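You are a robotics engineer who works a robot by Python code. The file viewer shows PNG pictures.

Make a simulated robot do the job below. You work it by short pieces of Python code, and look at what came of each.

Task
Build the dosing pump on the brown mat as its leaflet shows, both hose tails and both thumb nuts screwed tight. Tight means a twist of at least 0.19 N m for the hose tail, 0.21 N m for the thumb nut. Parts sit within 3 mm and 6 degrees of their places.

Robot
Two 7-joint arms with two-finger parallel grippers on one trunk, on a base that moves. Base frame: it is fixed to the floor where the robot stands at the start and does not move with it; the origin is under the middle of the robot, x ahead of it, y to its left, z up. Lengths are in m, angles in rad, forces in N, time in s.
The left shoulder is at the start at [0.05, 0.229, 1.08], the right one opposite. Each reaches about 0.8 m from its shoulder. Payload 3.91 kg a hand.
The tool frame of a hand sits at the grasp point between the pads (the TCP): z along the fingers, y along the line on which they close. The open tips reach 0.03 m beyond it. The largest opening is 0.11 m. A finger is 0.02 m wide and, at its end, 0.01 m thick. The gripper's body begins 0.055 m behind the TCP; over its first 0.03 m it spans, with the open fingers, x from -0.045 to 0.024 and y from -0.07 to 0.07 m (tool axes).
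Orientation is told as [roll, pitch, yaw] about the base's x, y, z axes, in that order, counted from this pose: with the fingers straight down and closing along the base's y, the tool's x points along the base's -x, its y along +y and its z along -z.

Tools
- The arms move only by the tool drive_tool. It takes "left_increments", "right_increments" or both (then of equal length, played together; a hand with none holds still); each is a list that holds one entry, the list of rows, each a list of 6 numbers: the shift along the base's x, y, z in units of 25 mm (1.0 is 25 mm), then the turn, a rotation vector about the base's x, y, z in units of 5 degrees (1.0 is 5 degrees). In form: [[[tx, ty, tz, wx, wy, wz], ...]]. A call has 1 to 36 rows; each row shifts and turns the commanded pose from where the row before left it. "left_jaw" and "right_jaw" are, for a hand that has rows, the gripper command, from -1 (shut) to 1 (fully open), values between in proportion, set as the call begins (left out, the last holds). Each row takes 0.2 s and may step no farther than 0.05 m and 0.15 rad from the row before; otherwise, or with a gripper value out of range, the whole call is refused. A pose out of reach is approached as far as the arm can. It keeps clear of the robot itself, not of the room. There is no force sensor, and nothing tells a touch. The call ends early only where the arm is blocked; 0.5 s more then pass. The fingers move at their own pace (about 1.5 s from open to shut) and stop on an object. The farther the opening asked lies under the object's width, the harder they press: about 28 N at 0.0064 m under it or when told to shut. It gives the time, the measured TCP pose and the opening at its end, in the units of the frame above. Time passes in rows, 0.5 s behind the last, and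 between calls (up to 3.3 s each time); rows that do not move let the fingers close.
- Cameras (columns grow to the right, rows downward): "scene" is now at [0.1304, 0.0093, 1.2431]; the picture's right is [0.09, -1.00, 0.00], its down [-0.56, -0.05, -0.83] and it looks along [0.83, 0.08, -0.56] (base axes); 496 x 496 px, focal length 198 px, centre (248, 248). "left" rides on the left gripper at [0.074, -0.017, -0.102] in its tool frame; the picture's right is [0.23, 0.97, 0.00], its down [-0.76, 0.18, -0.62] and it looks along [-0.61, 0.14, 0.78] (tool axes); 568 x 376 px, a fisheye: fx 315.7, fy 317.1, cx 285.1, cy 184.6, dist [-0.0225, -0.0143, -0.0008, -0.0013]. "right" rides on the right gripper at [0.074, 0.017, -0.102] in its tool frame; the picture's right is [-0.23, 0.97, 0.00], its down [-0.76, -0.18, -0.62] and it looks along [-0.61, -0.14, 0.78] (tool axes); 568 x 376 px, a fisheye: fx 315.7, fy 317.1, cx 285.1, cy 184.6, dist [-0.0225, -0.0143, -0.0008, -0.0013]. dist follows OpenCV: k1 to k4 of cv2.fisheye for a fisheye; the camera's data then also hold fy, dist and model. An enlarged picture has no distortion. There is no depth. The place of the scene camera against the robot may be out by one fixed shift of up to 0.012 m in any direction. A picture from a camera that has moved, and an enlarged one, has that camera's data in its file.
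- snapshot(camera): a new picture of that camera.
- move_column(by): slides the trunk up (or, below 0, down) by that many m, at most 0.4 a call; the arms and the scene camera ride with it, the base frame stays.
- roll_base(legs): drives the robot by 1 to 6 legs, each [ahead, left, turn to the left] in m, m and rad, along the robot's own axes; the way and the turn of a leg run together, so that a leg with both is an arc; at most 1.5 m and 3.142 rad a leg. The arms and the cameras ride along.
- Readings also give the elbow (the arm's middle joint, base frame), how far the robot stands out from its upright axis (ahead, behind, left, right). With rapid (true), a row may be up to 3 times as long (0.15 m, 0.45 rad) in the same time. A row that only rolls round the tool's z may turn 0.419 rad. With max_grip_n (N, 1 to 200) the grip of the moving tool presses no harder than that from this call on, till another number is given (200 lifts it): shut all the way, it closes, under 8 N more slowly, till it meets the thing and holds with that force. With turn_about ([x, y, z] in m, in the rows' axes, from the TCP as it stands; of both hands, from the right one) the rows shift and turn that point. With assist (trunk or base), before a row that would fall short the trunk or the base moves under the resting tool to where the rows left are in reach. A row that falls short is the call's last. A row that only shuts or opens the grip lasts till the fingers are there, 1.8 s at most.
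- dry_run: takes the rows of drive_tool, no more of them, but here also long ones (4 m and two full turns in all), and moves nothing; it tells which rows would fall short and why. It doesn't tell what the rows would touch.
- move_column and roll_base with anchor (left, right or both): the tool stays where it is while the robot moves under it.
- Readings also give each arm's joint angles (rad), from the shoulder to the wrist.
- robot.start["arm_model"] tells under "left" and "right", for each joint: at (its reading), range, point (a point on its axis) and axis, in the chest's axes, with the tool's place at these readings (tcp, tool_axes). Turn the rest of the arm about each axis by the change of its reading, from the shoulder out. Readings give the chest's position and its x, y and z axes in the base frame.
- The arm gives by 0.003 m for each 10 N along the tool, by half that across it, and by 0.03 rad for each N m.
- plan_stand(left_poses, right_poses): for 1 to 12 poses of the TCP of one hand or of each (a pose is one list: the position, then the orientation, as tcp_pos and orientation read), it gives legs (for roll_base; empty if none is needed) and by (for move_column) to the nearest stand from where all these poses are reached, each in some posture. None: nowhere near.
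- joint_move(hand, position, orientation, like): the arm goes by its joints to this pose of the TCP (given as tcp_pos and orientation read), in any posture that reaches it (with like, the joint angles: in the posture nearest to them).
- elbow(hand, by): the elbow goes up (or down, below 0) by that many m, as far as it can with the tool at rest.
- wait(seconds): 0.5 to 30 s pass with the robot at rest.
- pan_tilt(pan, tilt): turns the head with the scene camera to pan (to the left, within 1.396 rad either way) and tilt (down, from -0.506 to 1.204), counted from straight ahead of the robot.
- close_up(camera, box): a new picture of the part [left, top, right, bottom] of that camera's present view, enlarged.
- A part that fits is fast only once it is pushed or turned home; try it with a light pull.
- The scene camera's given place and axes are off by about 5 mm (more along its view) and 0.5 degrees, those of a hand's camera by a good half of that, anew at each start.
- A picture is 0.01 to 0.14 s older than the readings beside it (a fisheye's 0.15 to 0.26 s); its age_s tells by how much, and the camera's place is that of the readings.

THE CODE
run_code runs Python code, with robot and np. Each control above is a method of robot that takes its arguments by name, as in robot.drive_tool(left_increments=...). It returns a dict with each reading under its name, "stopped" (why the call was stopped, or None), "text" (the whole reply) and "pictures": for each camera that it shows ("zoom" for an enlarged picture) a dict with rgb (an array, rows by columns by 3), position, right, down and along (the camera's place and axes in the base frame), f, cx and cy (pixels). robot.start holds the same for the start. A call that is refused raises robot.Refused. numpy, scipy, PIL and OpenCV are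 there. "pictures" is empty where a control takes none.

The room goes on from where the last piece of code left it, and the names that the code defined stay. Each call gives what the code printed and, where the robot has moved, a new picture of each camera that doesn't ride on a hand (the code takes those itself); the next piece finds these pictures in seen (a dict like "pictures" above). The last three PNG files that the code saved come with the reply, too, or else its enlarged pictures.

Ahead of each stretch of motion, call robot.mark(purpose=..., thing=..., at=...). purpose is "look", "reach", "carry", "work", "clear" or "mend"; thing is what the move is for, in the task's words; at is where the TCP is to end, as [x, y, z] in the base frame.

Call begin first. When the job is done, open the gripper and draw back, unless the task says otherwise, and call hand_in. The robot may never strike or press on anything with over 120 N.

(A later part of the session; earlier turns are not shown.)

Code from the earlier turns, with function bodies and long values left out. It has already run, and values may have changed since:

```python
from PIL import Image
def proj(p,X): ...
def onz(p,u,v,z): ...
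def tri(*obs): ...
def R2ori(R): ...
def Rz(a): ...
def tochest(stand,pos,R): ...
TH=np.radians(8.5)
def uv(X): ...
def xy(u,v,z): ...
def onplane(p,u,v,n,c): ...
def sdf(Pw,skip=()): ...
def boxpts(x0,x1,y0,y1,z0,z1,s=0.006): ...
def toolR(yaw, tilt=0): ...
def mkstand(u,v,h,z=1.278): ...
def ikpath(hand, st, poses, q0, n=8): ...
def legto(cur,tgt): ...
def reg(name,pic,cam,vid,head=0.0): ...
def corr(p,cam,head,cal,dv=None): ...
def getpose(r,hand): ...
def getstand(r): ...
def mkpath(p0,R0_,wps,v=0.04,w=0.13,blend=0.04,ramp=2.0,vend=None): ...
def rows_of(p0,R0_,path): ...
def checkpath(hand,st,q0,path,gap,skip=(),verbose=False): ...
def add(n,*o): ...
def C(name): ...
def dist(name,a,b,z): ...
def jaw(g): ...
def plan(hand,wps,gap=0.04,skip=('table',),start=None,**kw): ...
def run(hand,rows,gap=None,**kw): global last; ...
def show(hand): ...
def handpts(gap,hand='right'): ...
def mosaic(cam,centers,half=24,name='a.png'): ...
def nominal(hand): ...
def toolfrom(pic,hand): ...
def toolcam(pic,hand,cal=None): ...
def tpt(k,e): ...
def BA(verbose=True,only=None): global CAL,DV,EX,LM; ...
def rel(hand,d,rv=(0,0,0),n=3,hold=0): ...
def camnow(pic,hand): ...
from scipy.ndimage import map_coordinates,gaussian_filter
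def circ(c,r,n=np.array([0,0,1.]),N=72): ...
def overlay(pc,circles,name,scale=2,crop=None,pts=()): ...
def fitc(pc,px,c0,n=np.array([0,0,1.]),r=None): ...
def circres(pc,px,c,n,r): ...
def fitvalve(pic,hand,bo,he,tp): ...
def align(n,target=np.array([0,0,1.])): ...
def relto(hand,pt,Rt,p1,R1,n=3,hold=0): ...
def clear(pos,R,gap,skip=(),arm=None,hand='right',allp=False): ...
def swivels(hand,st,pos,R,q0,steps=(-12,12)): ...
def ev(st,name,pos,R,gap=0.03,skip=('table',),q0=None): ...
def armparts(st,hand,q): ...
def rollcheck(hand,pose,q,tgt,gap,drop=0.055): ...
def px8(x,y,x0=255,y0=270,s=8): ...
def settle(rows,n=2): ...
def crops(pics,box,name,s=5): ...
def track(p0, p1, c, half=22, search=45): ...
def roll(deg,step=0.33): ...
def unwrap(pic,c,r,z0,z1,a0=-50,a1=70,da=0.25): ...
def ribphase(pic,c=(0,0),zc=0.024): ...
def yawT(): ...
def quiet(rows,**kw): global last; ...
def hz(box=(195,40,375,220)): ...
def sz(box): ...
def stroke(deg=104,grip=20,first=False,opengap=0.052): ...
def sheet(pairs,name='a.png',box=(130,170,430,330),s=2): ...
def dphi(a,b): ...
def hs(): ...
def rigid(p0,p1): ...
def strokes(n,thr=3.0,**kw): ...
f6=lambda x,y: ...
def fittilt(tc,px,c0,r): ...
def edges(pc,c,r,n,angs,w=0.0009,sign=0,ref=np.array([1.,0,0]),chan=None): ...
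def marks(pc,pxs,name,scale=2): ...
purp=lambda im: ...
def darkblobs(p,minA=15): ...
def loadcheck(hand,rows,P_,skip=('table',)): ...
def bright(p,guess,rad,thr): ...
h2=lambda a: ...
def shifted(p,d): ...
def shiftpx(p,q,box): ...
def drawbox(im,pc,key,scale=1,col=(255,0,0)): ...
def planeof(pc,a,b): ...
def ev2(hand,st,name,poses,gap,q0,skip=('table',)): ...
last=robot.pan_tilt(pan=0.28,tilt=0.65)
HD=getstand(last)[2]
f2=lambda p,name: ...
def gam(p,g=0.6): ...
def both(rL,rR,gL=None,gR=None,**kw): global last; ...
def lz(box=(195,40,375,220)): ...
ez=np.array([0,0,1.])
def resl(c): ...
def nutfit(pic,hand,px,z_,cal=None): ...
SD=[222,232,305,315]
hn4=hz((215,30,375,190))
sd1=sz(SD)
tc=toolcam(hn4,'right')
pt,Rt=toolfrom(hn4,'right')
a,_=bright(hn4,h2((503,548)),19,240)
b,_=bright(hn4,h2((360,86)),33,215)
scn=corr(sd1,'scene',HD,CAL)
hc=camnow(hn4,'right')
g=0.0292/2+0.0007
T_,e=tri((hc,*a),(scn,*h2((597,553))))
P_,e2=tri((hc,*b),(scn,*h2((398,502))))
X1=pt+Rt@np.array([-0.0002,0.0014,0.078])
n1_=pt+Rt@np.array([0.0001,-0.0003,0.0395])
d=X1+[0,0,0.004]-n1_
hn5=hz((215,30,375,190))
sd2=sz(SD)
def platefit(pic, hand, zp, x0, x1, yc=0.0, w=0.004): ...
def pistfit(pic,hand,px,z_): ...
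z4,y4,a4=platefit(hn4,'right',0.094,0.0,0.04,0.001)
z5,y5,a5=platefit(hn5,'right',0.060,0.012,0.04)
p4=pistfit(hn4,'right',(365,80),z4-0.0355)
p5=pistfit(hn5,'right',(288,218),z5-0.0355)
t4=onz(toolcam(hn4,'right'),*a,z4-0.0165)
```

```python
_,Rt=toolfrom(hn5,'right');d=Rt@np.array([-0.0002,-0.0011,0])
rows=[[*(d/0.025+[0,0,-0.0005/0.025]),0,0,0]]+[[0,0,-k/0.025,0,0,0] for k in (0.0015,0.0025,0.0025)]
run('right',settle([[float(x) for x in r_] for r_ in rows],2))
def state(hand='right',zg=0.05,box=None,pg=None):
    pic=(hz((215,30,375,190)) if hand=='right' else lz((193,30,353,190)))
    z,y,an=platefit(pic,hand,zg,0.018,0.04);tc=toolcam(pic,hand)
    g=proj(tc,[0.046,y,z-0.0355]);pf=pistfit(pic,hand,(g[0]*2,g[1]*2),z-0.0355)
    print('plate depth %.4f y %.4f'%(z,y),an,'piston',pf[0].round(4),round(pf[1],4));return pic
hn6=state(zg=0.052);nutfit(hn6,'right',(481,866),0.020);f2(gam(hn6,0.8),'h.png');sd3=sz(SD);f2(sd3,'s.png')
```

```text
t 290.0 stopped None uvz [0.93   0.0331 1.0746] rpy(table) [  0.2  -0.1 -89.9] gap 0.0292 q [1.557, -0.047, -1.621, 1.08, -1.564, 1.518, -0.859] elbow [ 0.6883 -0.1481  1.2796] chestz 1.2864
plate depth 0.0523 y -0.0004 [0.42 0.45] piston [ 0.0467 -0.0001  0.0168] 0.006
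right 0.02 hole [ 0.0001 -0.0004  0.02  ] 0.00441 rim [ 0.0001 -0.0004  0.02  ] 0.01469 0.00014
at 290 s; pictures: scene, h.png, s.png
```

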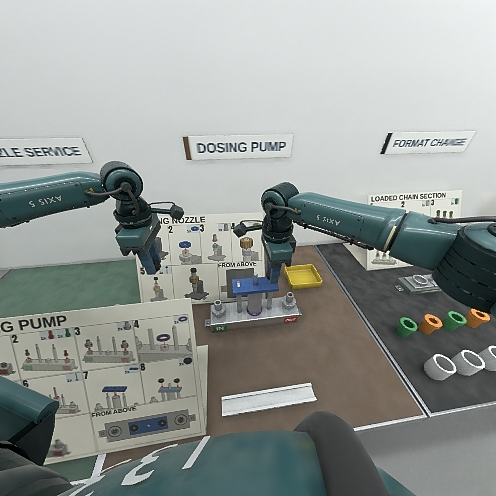

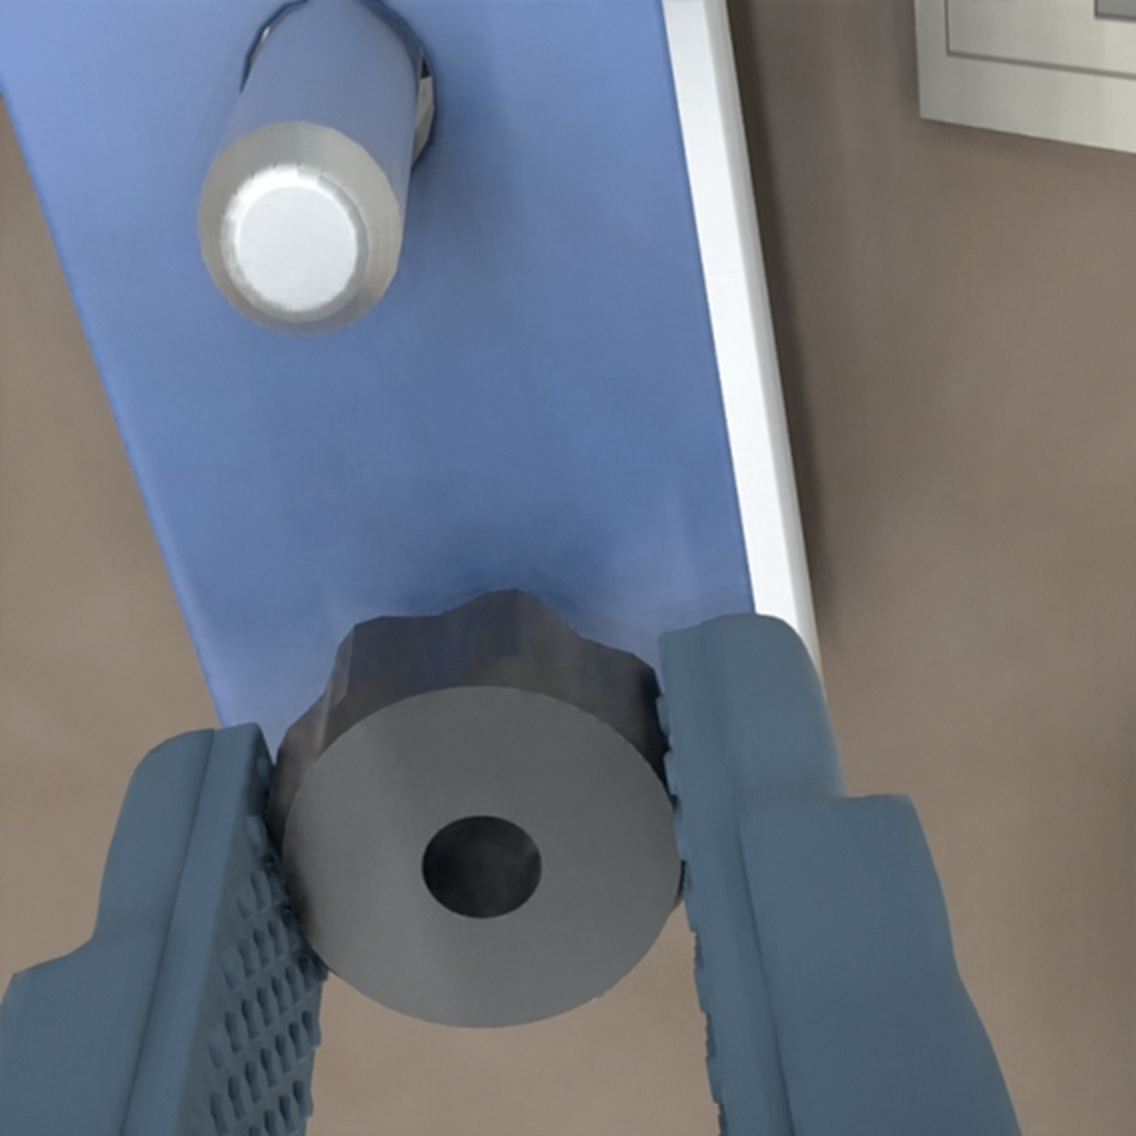

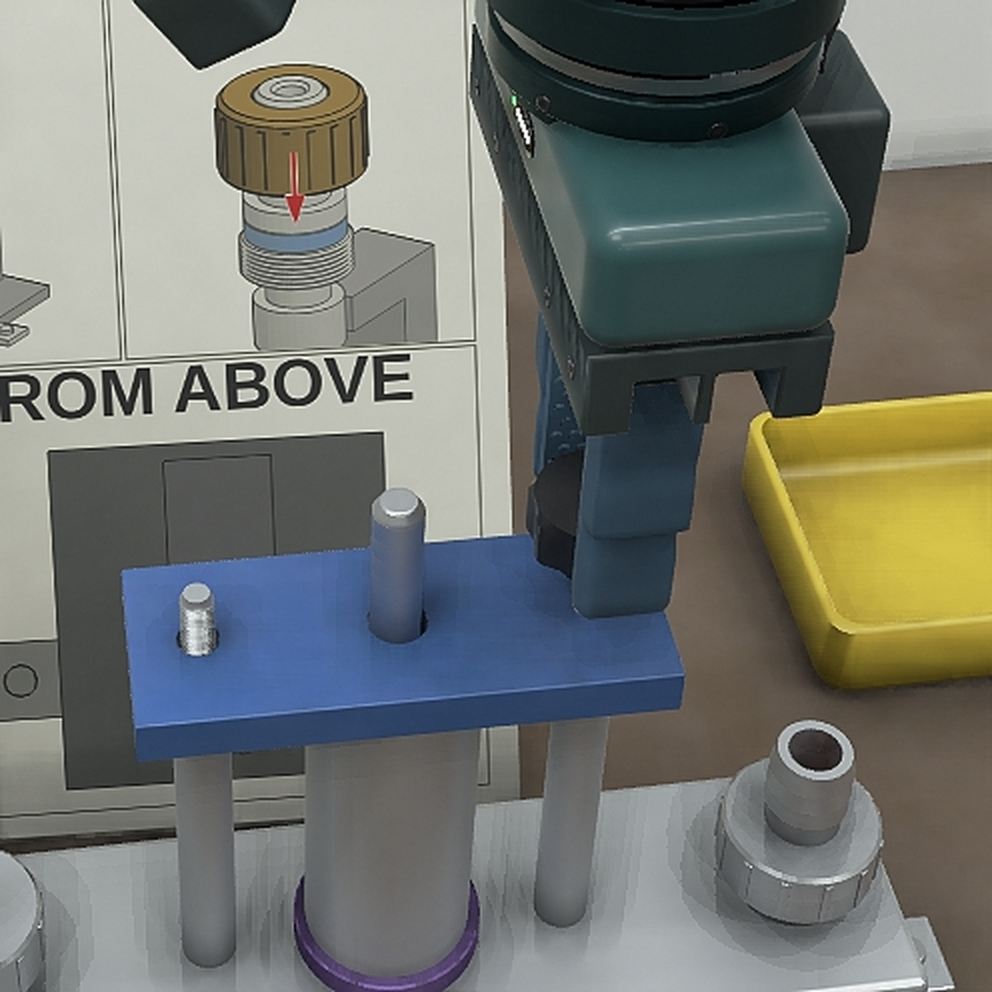

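```python
d=Rt@np.array([0.0004,0.0002,0])+[0,0,-0.004]
run('right',rel('right',d,n=2,hold=2))
hn7=state(zg=0.049);nutfit(hn7,'right',(481,866),0.020);f2(gam(hn7,0.8),'h.png')
```

```text
t 290.9 stopped None uvz [0.9326 0.0328 1.0722] rpy(table) [  0.2  -0.2 -89.9] gap 0.0292 q [1.55, -0.049, -1.627, 1.077, -1.569, 1.513, -0.859] elbow [ 0.6893 -0.1437  1.2784] chestz 1.2864
plate depth 0.0484 y -0.0005 [0.38 0.42] piston [ 0.047  -0.0003  0.0129] 0.006
right 0.02 hole [ 0.0001 -0.0004  0.02  ] 0.00441 rim [ 0.0001 -0.0004  0.02  ] 0.0147 0.00029
at 291 s; pictures: scene, h.png
```

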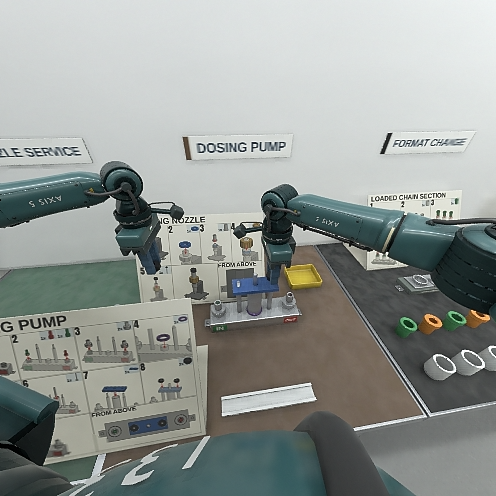

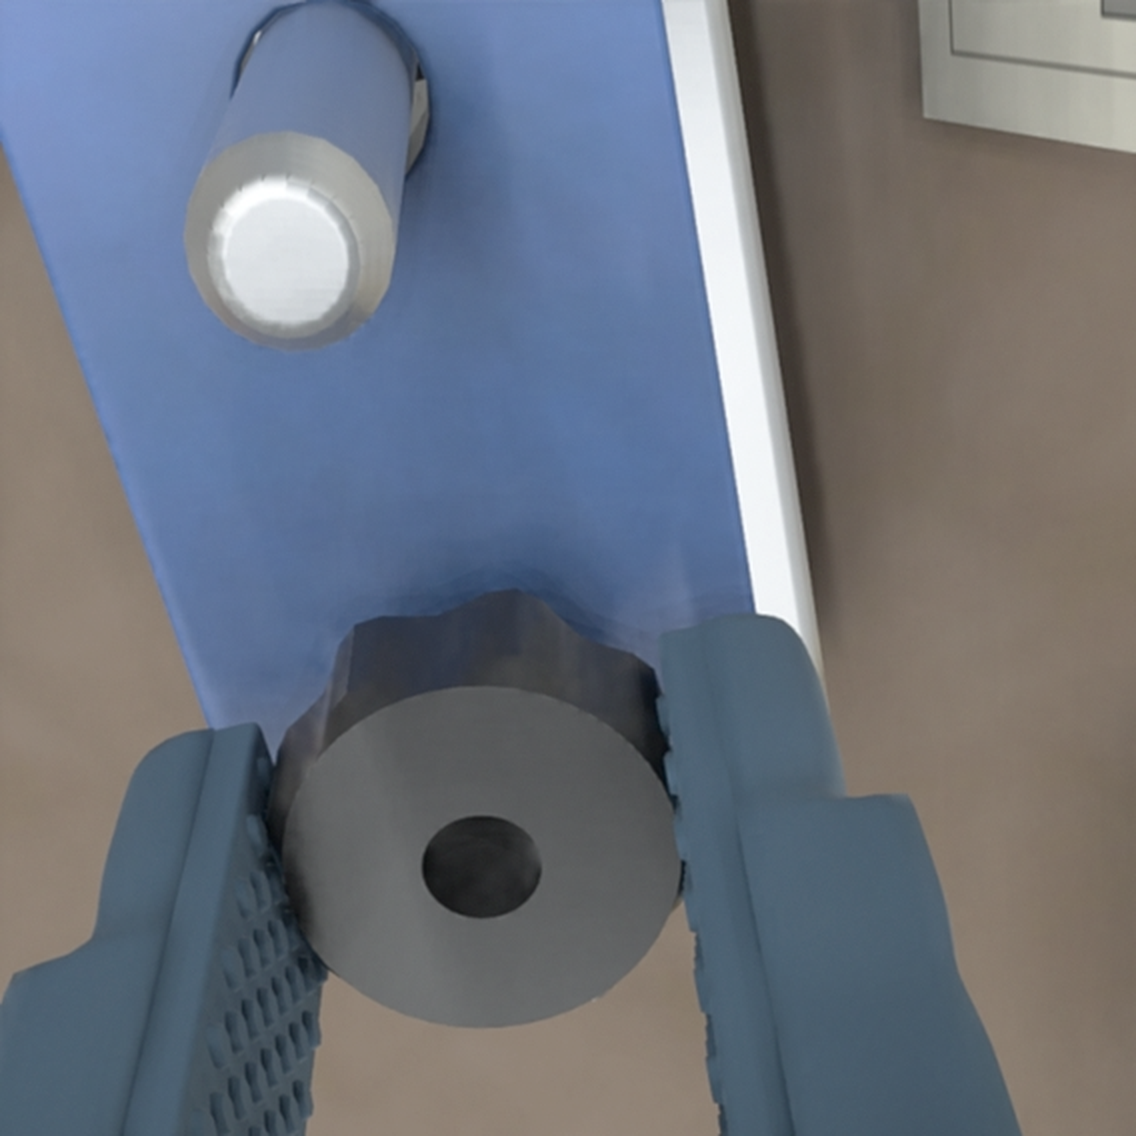

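```python
run('right',rel('right',[0,0,-0.004],n=2,hold=2))
hn8=state(zg=0.046);nutfit(hn8,'right',(481,866),0.020);f2(gam(hn8,0.8),'h.png')
```

```text
t 291.8 stopped None uvz [0.9305 0.0327 1.0684] rpy(table) [  0.2  -0.2 -89.9] gap 0.0292 q [1.545, -0.049, -1.63, 1.077, -1.573, 1.506, -0.859] elbow [ 0.6904 -0.1478  1.2751] chestz 1.2864
plate depth 0.0449 y -0.0005 [0.39 0.44] piston [ 0.0471 -0.0002  0.0094] 0.006
right 0.02 hole [ 0.0001 -0.0004  0.02  ] 0.00442 rim [ 0.0001 -0.0004  0.02  ] 0.01471 0.00057
at 292 s; pictures: scene, h.png
```

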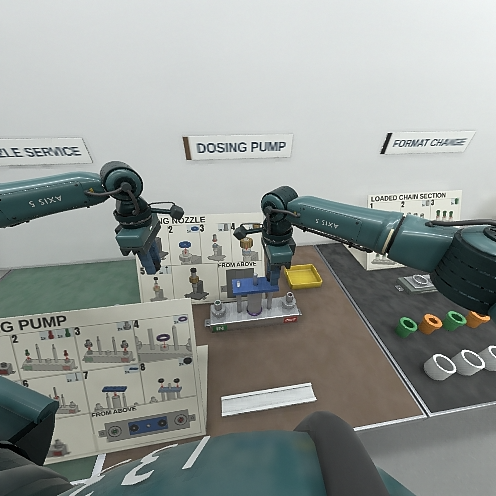

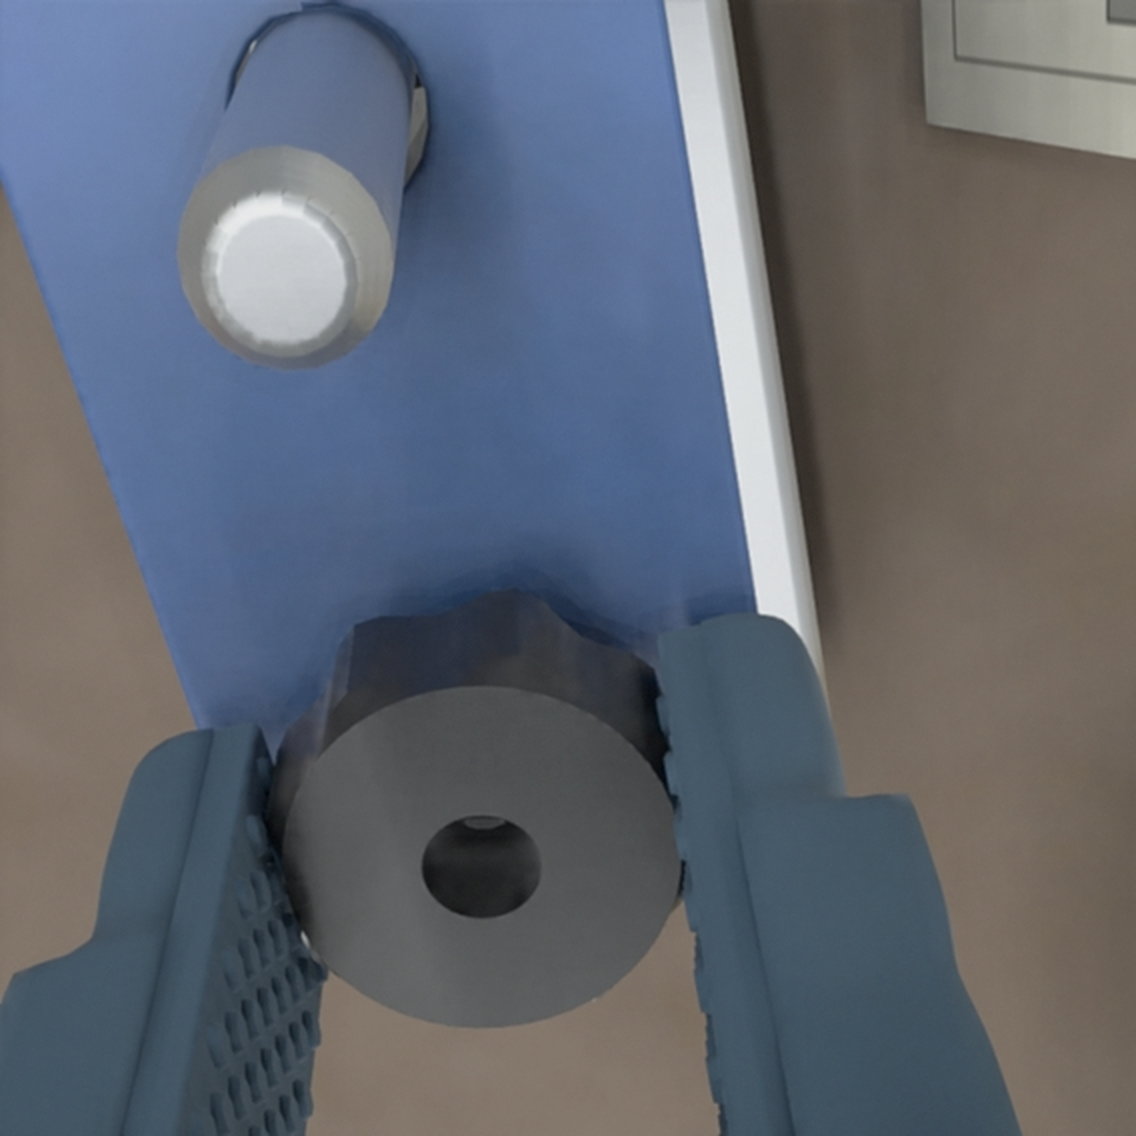

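```python
run('right',rel('right',[0,0,-0.002],n=1,hold=2))
hn9=state(zg=0.045);nutfit(hn9,'right',(481,866),0.020);f2(gam(hn9,0.8),'h.png')
print(last["right joints allow a turn about the tool's z of"])
```

```text
t 292.5 stopped None uvz [0.9305 0.033  1.0644] rpy(table) [  0.3  -0.2 -89.9] gap 0.0293 q [1.541, -0.047, -1.632, 1.08, -1.576, 1.503, -0.857] elbow [ 0.6883 -0.149   1.2744] chestz 1.2864
plate depth 0.0425 y -0.0004 [0.39 0.43] piston [ 0.0458 -0.0003  0.007 ] 0.0052
right 0.02 hole [ 0.     -0.0003  0.02  ] 0.00441 rim [ 0.0001 -0.0004  0.02  ] 0.01465 0.00044
[3.84, -2.094]
at 293 s; pictures: scene, h.png
```

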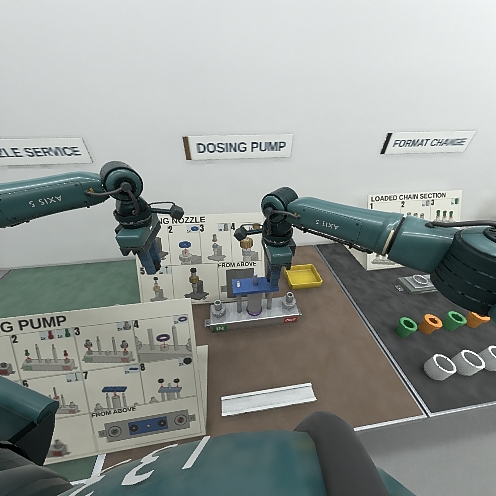

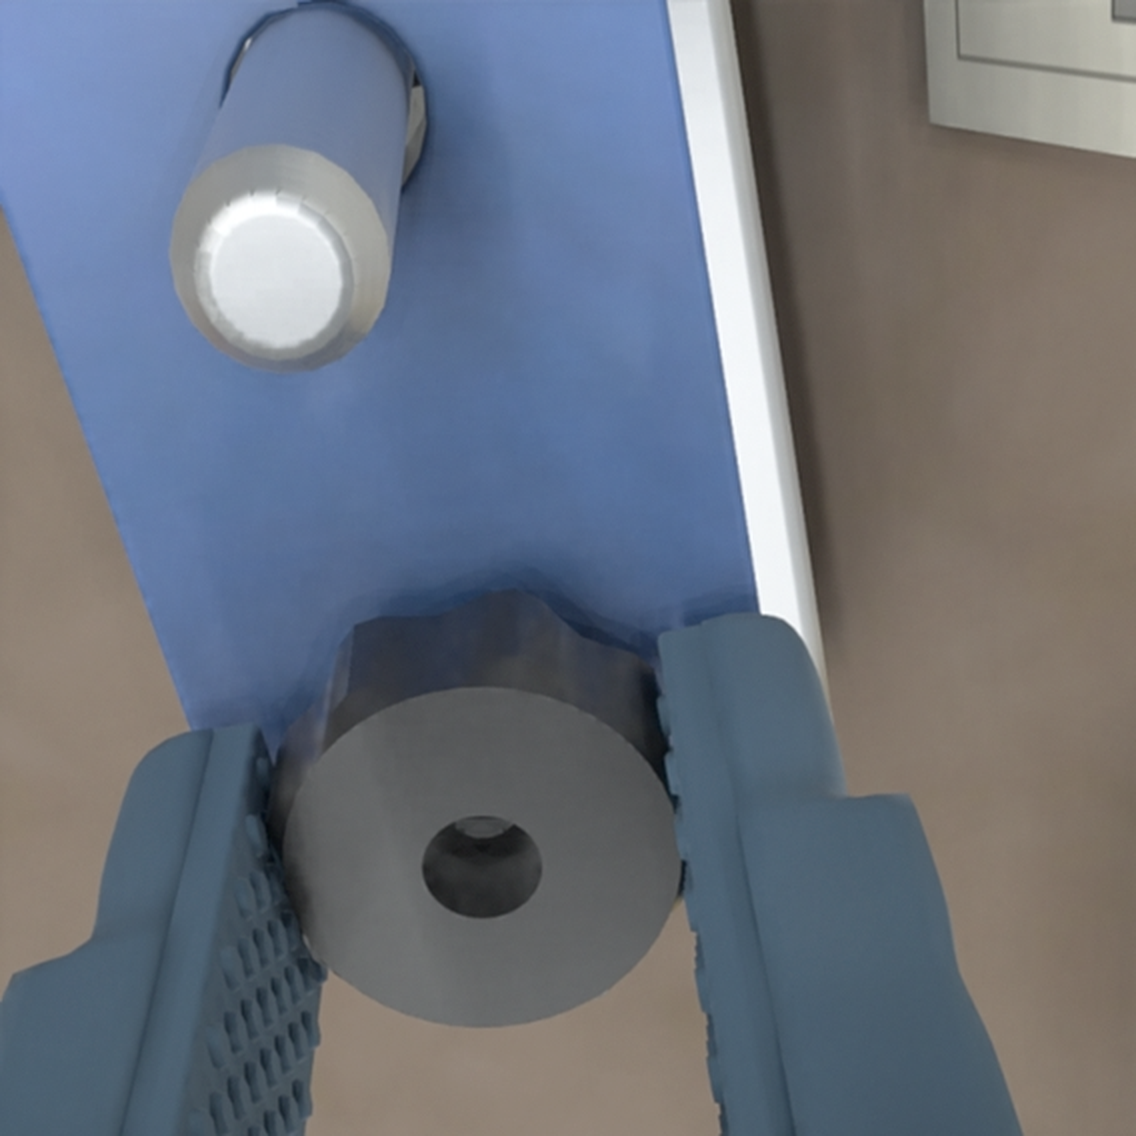

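```python
run('right',rel('right',[0,0,-0.0025],n=1,hold=2))
hn10=state(zg=0.042);nutfit(hn10,'right',(481,866),0.020);f2(gam(hn10,0.8),'h.png');sd4=sz(SD);f2(gam(sd4,0.7),'s.png')
```

```text
t 293.4 stopped None uvz [0.9305 0.033  1.0644] rpy(table) [  0.2  -0.2 -89.9] gap 0.0292 q [1.539, -0.049, -1.632, 1.073, -1.574, 1.503, -0.86] elbow [ 0.6934 -0.148   1.2753] chestz 1.2856
plate depth 0.0425 y -0.0004 [0.32 0.44] piston [ 0.0462 -0.0003  0.007 ] 0.0054
right 0.02 hole [ 0.     -0.0003  0.02  ] 0.00441 rim [ 0.     -0.0004  0.02  ] 0.01464 0.00032
at 293 s; pictures: scene, h.png, s.png
```

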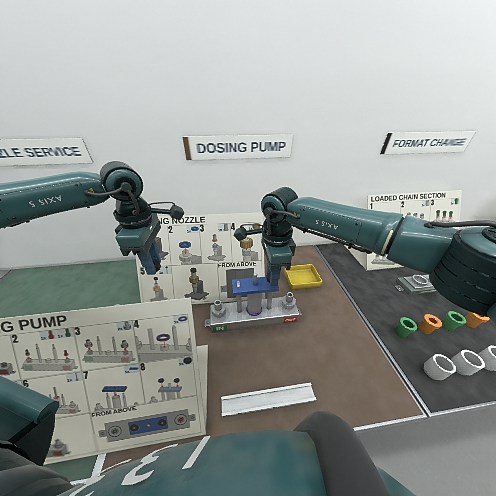

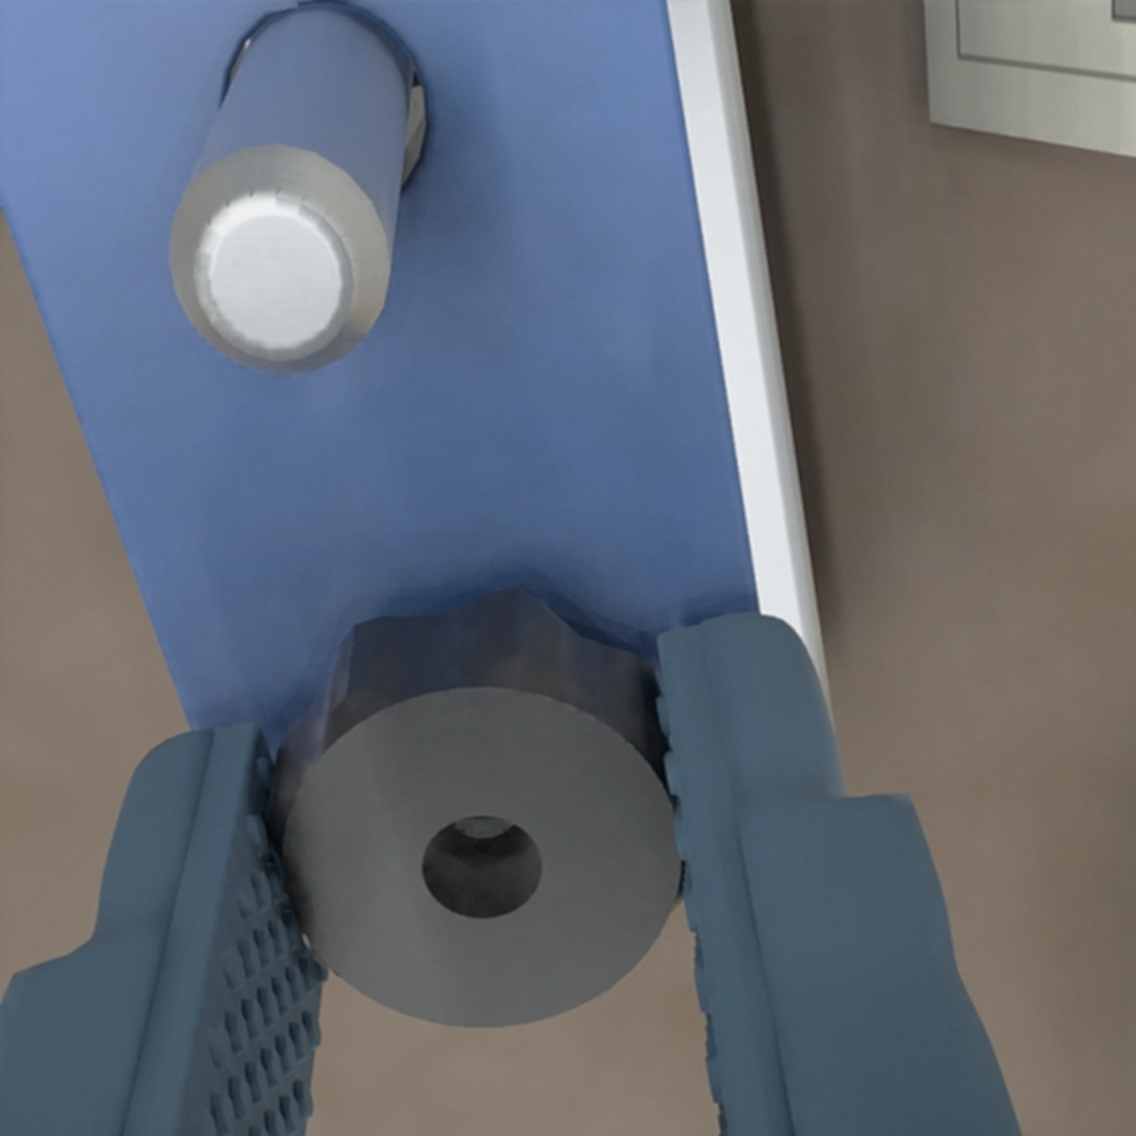

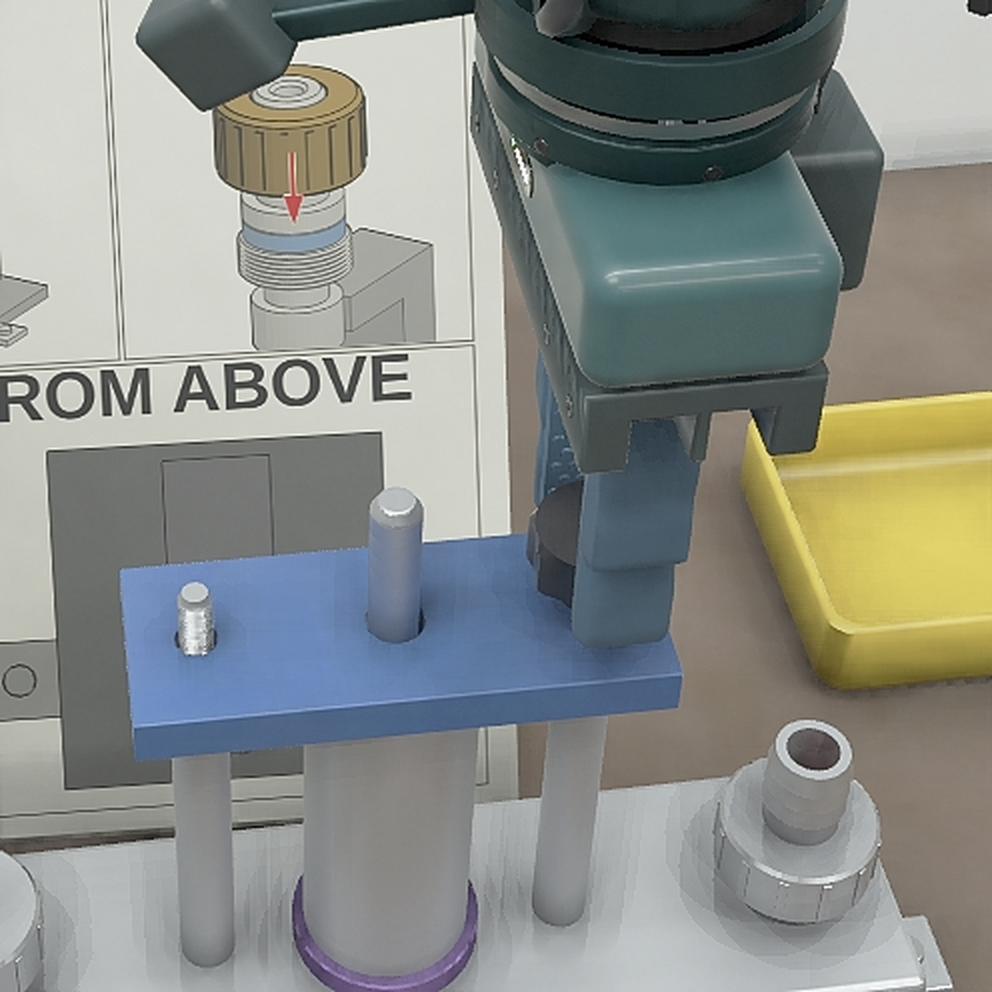

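```python
def rolldown(deg,dz,step=0.33):
    rows=roll(deg,step);tot=sum(r_[5] for r_ in rows)
    return [[0.,0.,float(dz*r_[5]/tot/0.025),0.,0.,r_[5]] for r_ in rows]
rows=settle(rolldown(-205,-0.0005,0.3),2)
print(robot.dry_run(right_increments=[rows])['text'][:300])
robot.mark(purpose='work',thing='thumb nut',at=[float(x) for x in xy(0.9305,0.0335,1.061)])
run('right',rows)
hn11=hz((215,30,375,190));f2(gam(hn11,0.8),'h.png');sd5=sz(SD);f2(gam(sd5,0.7),'s.png')
```

```text
every row is in reach
t 296.5 stopped None uvz [0.9322 0.034  1.0638] rpy(table) [ 0.2 -0.2 65.3] gap 0.0292 q [1.557, -0.052, -1.662, 1.068, -1.538, 1.485, 2.71] elbow [ 0.6918 -0.1471  1.2804] chestz 1.2859
at 297 s; pictures: scene, h.png, s.png
```

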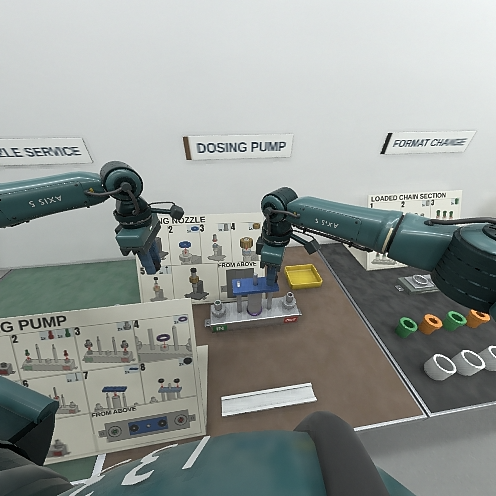

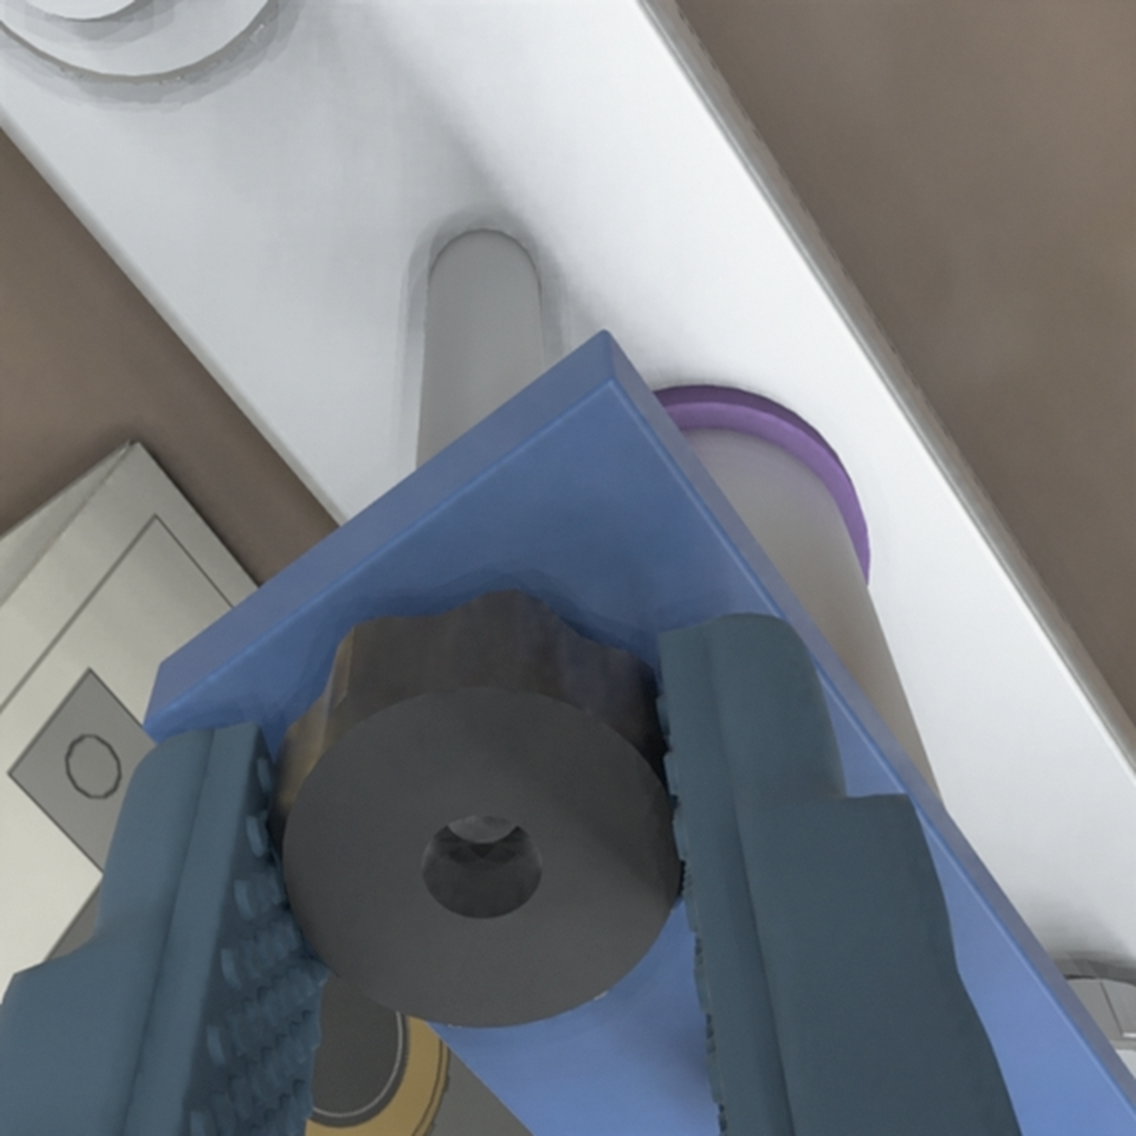

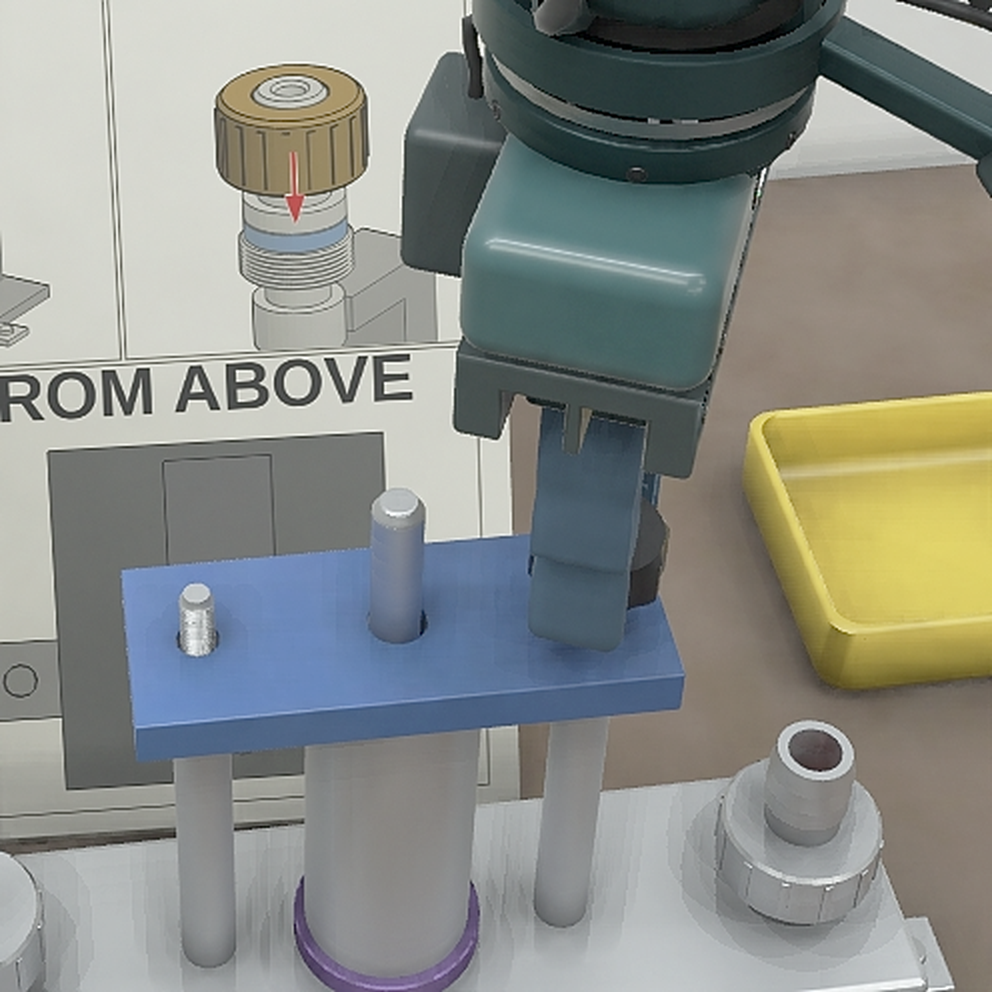

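```python
def tipdepth(pic,hand,px,pxh):
    tc=toolcam(pic,hand);c=onz(tc,*h2(pxh),0.020);X=onplane(tc,*h2(px),np.array([1.,0,0]),c[0]-0.0031);return round(X[2]-0.020,4)
print(tipdepth(hn10,'right',(483,838),(482,867)),tipdepth(hn11,'right',(483,843),(482,867)))
rows=[[0,0,0.001/0.025,0,0,0],[0,0,0.001/0.025,0,0,0]]+roll(315,0.4)+[[0.]*6]
print(robot.dry_run(right_increments=[rows])['text'][:300],max(abs(r_[5]) for r_ in rows)*np.radians(5))
run('right',rows,gap=0.039)
hn12=hz((215,30,375,190));f2(gam(hn12,0.8),'h.png');sd6=sz(SD);f2(gam(sd6,0.7),'s.png')
```

```text
0.0094 0.0086
every row is in reach 0.39269908169872414
t 300.6 stopped None uvz [0.932  0.0345 1.064 ] rpy(table) [ 0.2  0.  20.4] gap 0.0395 q [1.541, -0.051, -1.635, 1.068, -1.56, 1.499, -2.793] elbow [ 0.6896 -0.1433  1.2751] chestz 1.2859
at 301 s; pictures: scene, h.png, s.png
```

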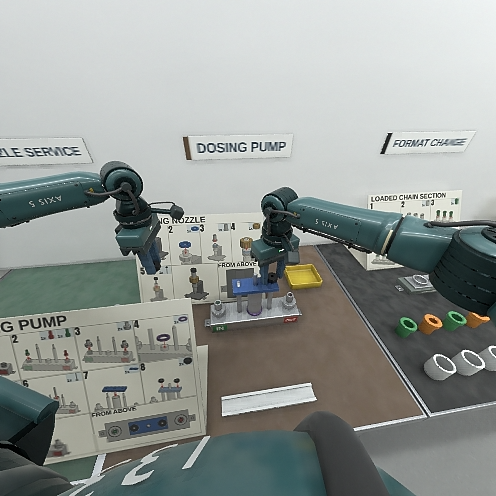

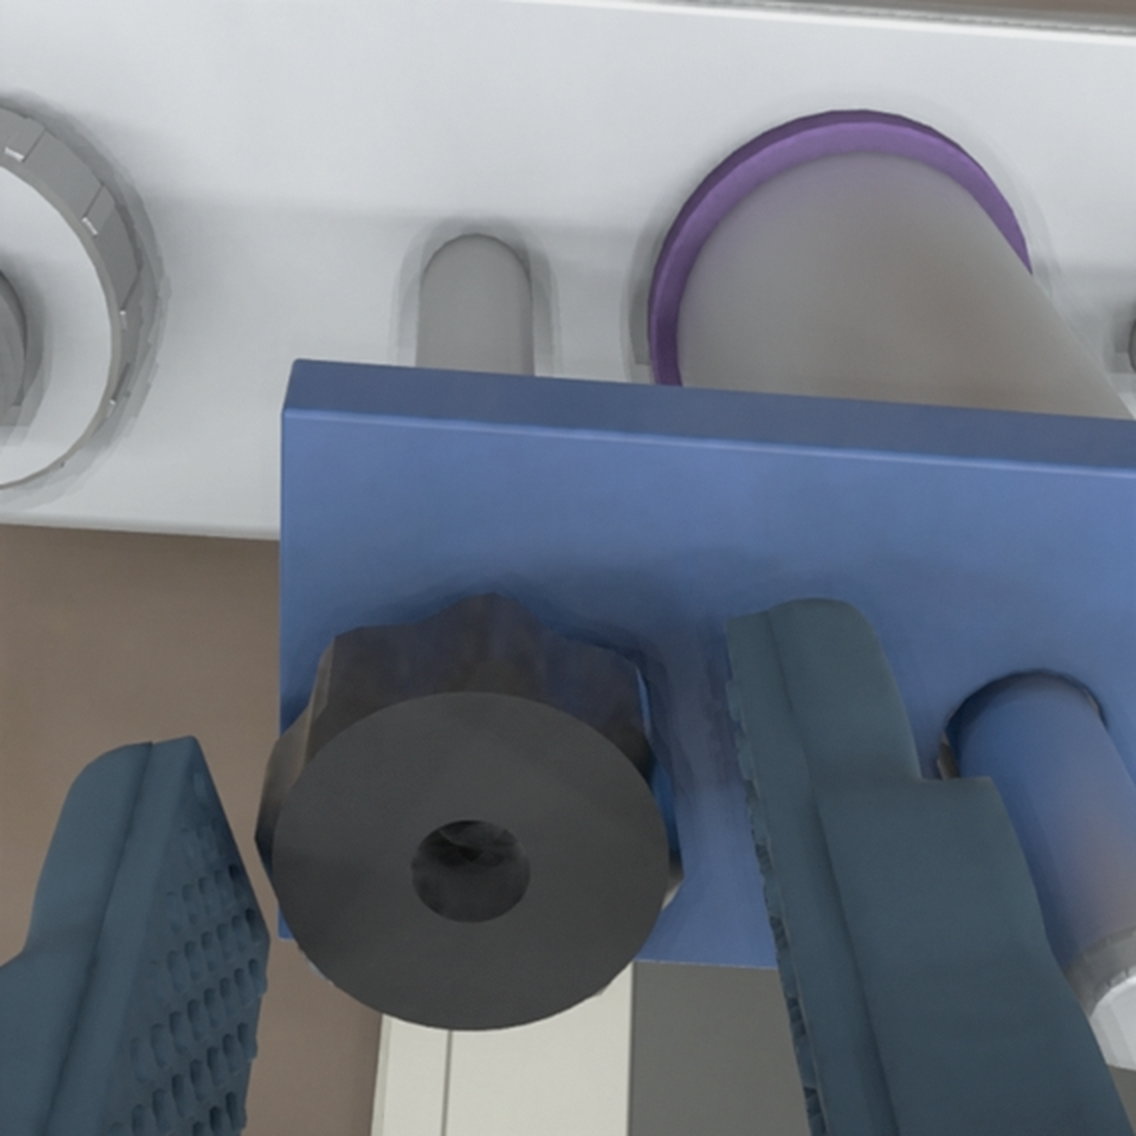

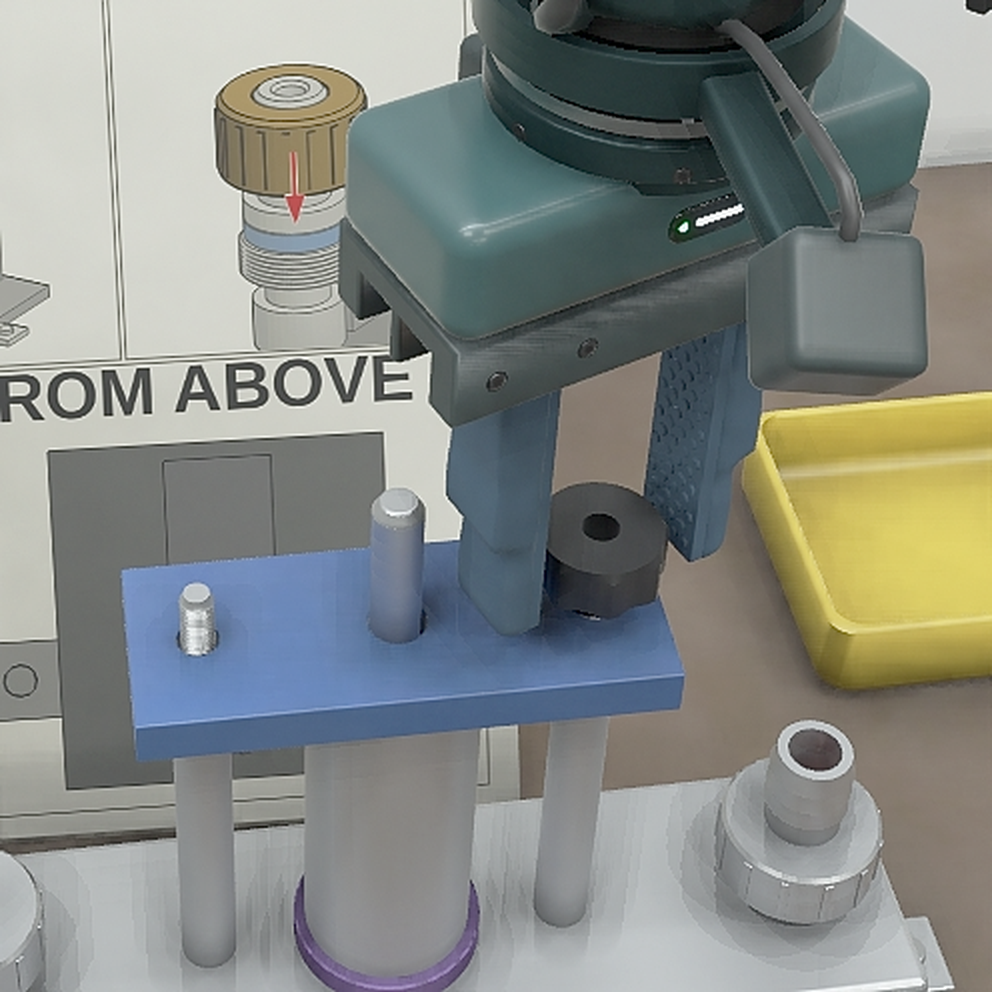

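```python
c=nutfit(hn12,'right',(470,871),0.020);_,Rt=toolfrom(hn12,'right')
def nuth(pic,px,pxplate):
    # height of the nut's top over the plate from the head picture
    pc=corr(pic,'scene',HD,CAL);B_=onz(pc,*h2(pxplate),1.0215)
    return min((np.linalg.norm(proj(pc,B_+[0,0,h_])-h2(px)),round(h_,4)) for h_ in np.arange(0.01,0.03,0.0001))
print(nuth(sd6,(600,526),(593,602)),nuth(sd1,(597,553),(593,602)))
d=Rt@np.array([c[0],c[1]+0.0003,0]);d[2]=0
quiet([[*map(float,d/0.025),0,0,0],[0.]*6],right_jaw=-1.0);print(last['right_finger_gap'])
ha=hz((215,30,375,190))
run('right',settle(rolldown(-315,-0.0015,0.33),2))
hb=hz((215,30,375,190));sd7=sz(SD)
Image.fromarray(np.concatenate([gam(ha,0.6)['rgb'],gam(hb,0.6)['rgb']],1)).resize((1704,852),Image.LANCZOS).save('h.png');f2(gam(sd7,0.7),'s.png')
```

```text
right 0.02 hole [-0.0001 -0.0013  0.02  ] 0.00439 rim [-0.0001 -0.0014  0.02  ] 0.01467 0.00076
(np.float64(0.694646585606618), np.float64(0.0249)) (np.float64(0.7008653337997863), np.float64(0.0162))
0.0302
t 305.5 stopped None uvz [0.9318 0.0329 1.0625] rpy(table) [ 0.3 -0.1 64.9] gap 0.0302 q [1.546, -0.051, -1.649, 1.066, -1.548, 1.492, 2.714] elbow [ 0.6914 -0.1476  1.2766] chestz 1.2859
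at 305 s; pictures: scene, h.png, s.png
```

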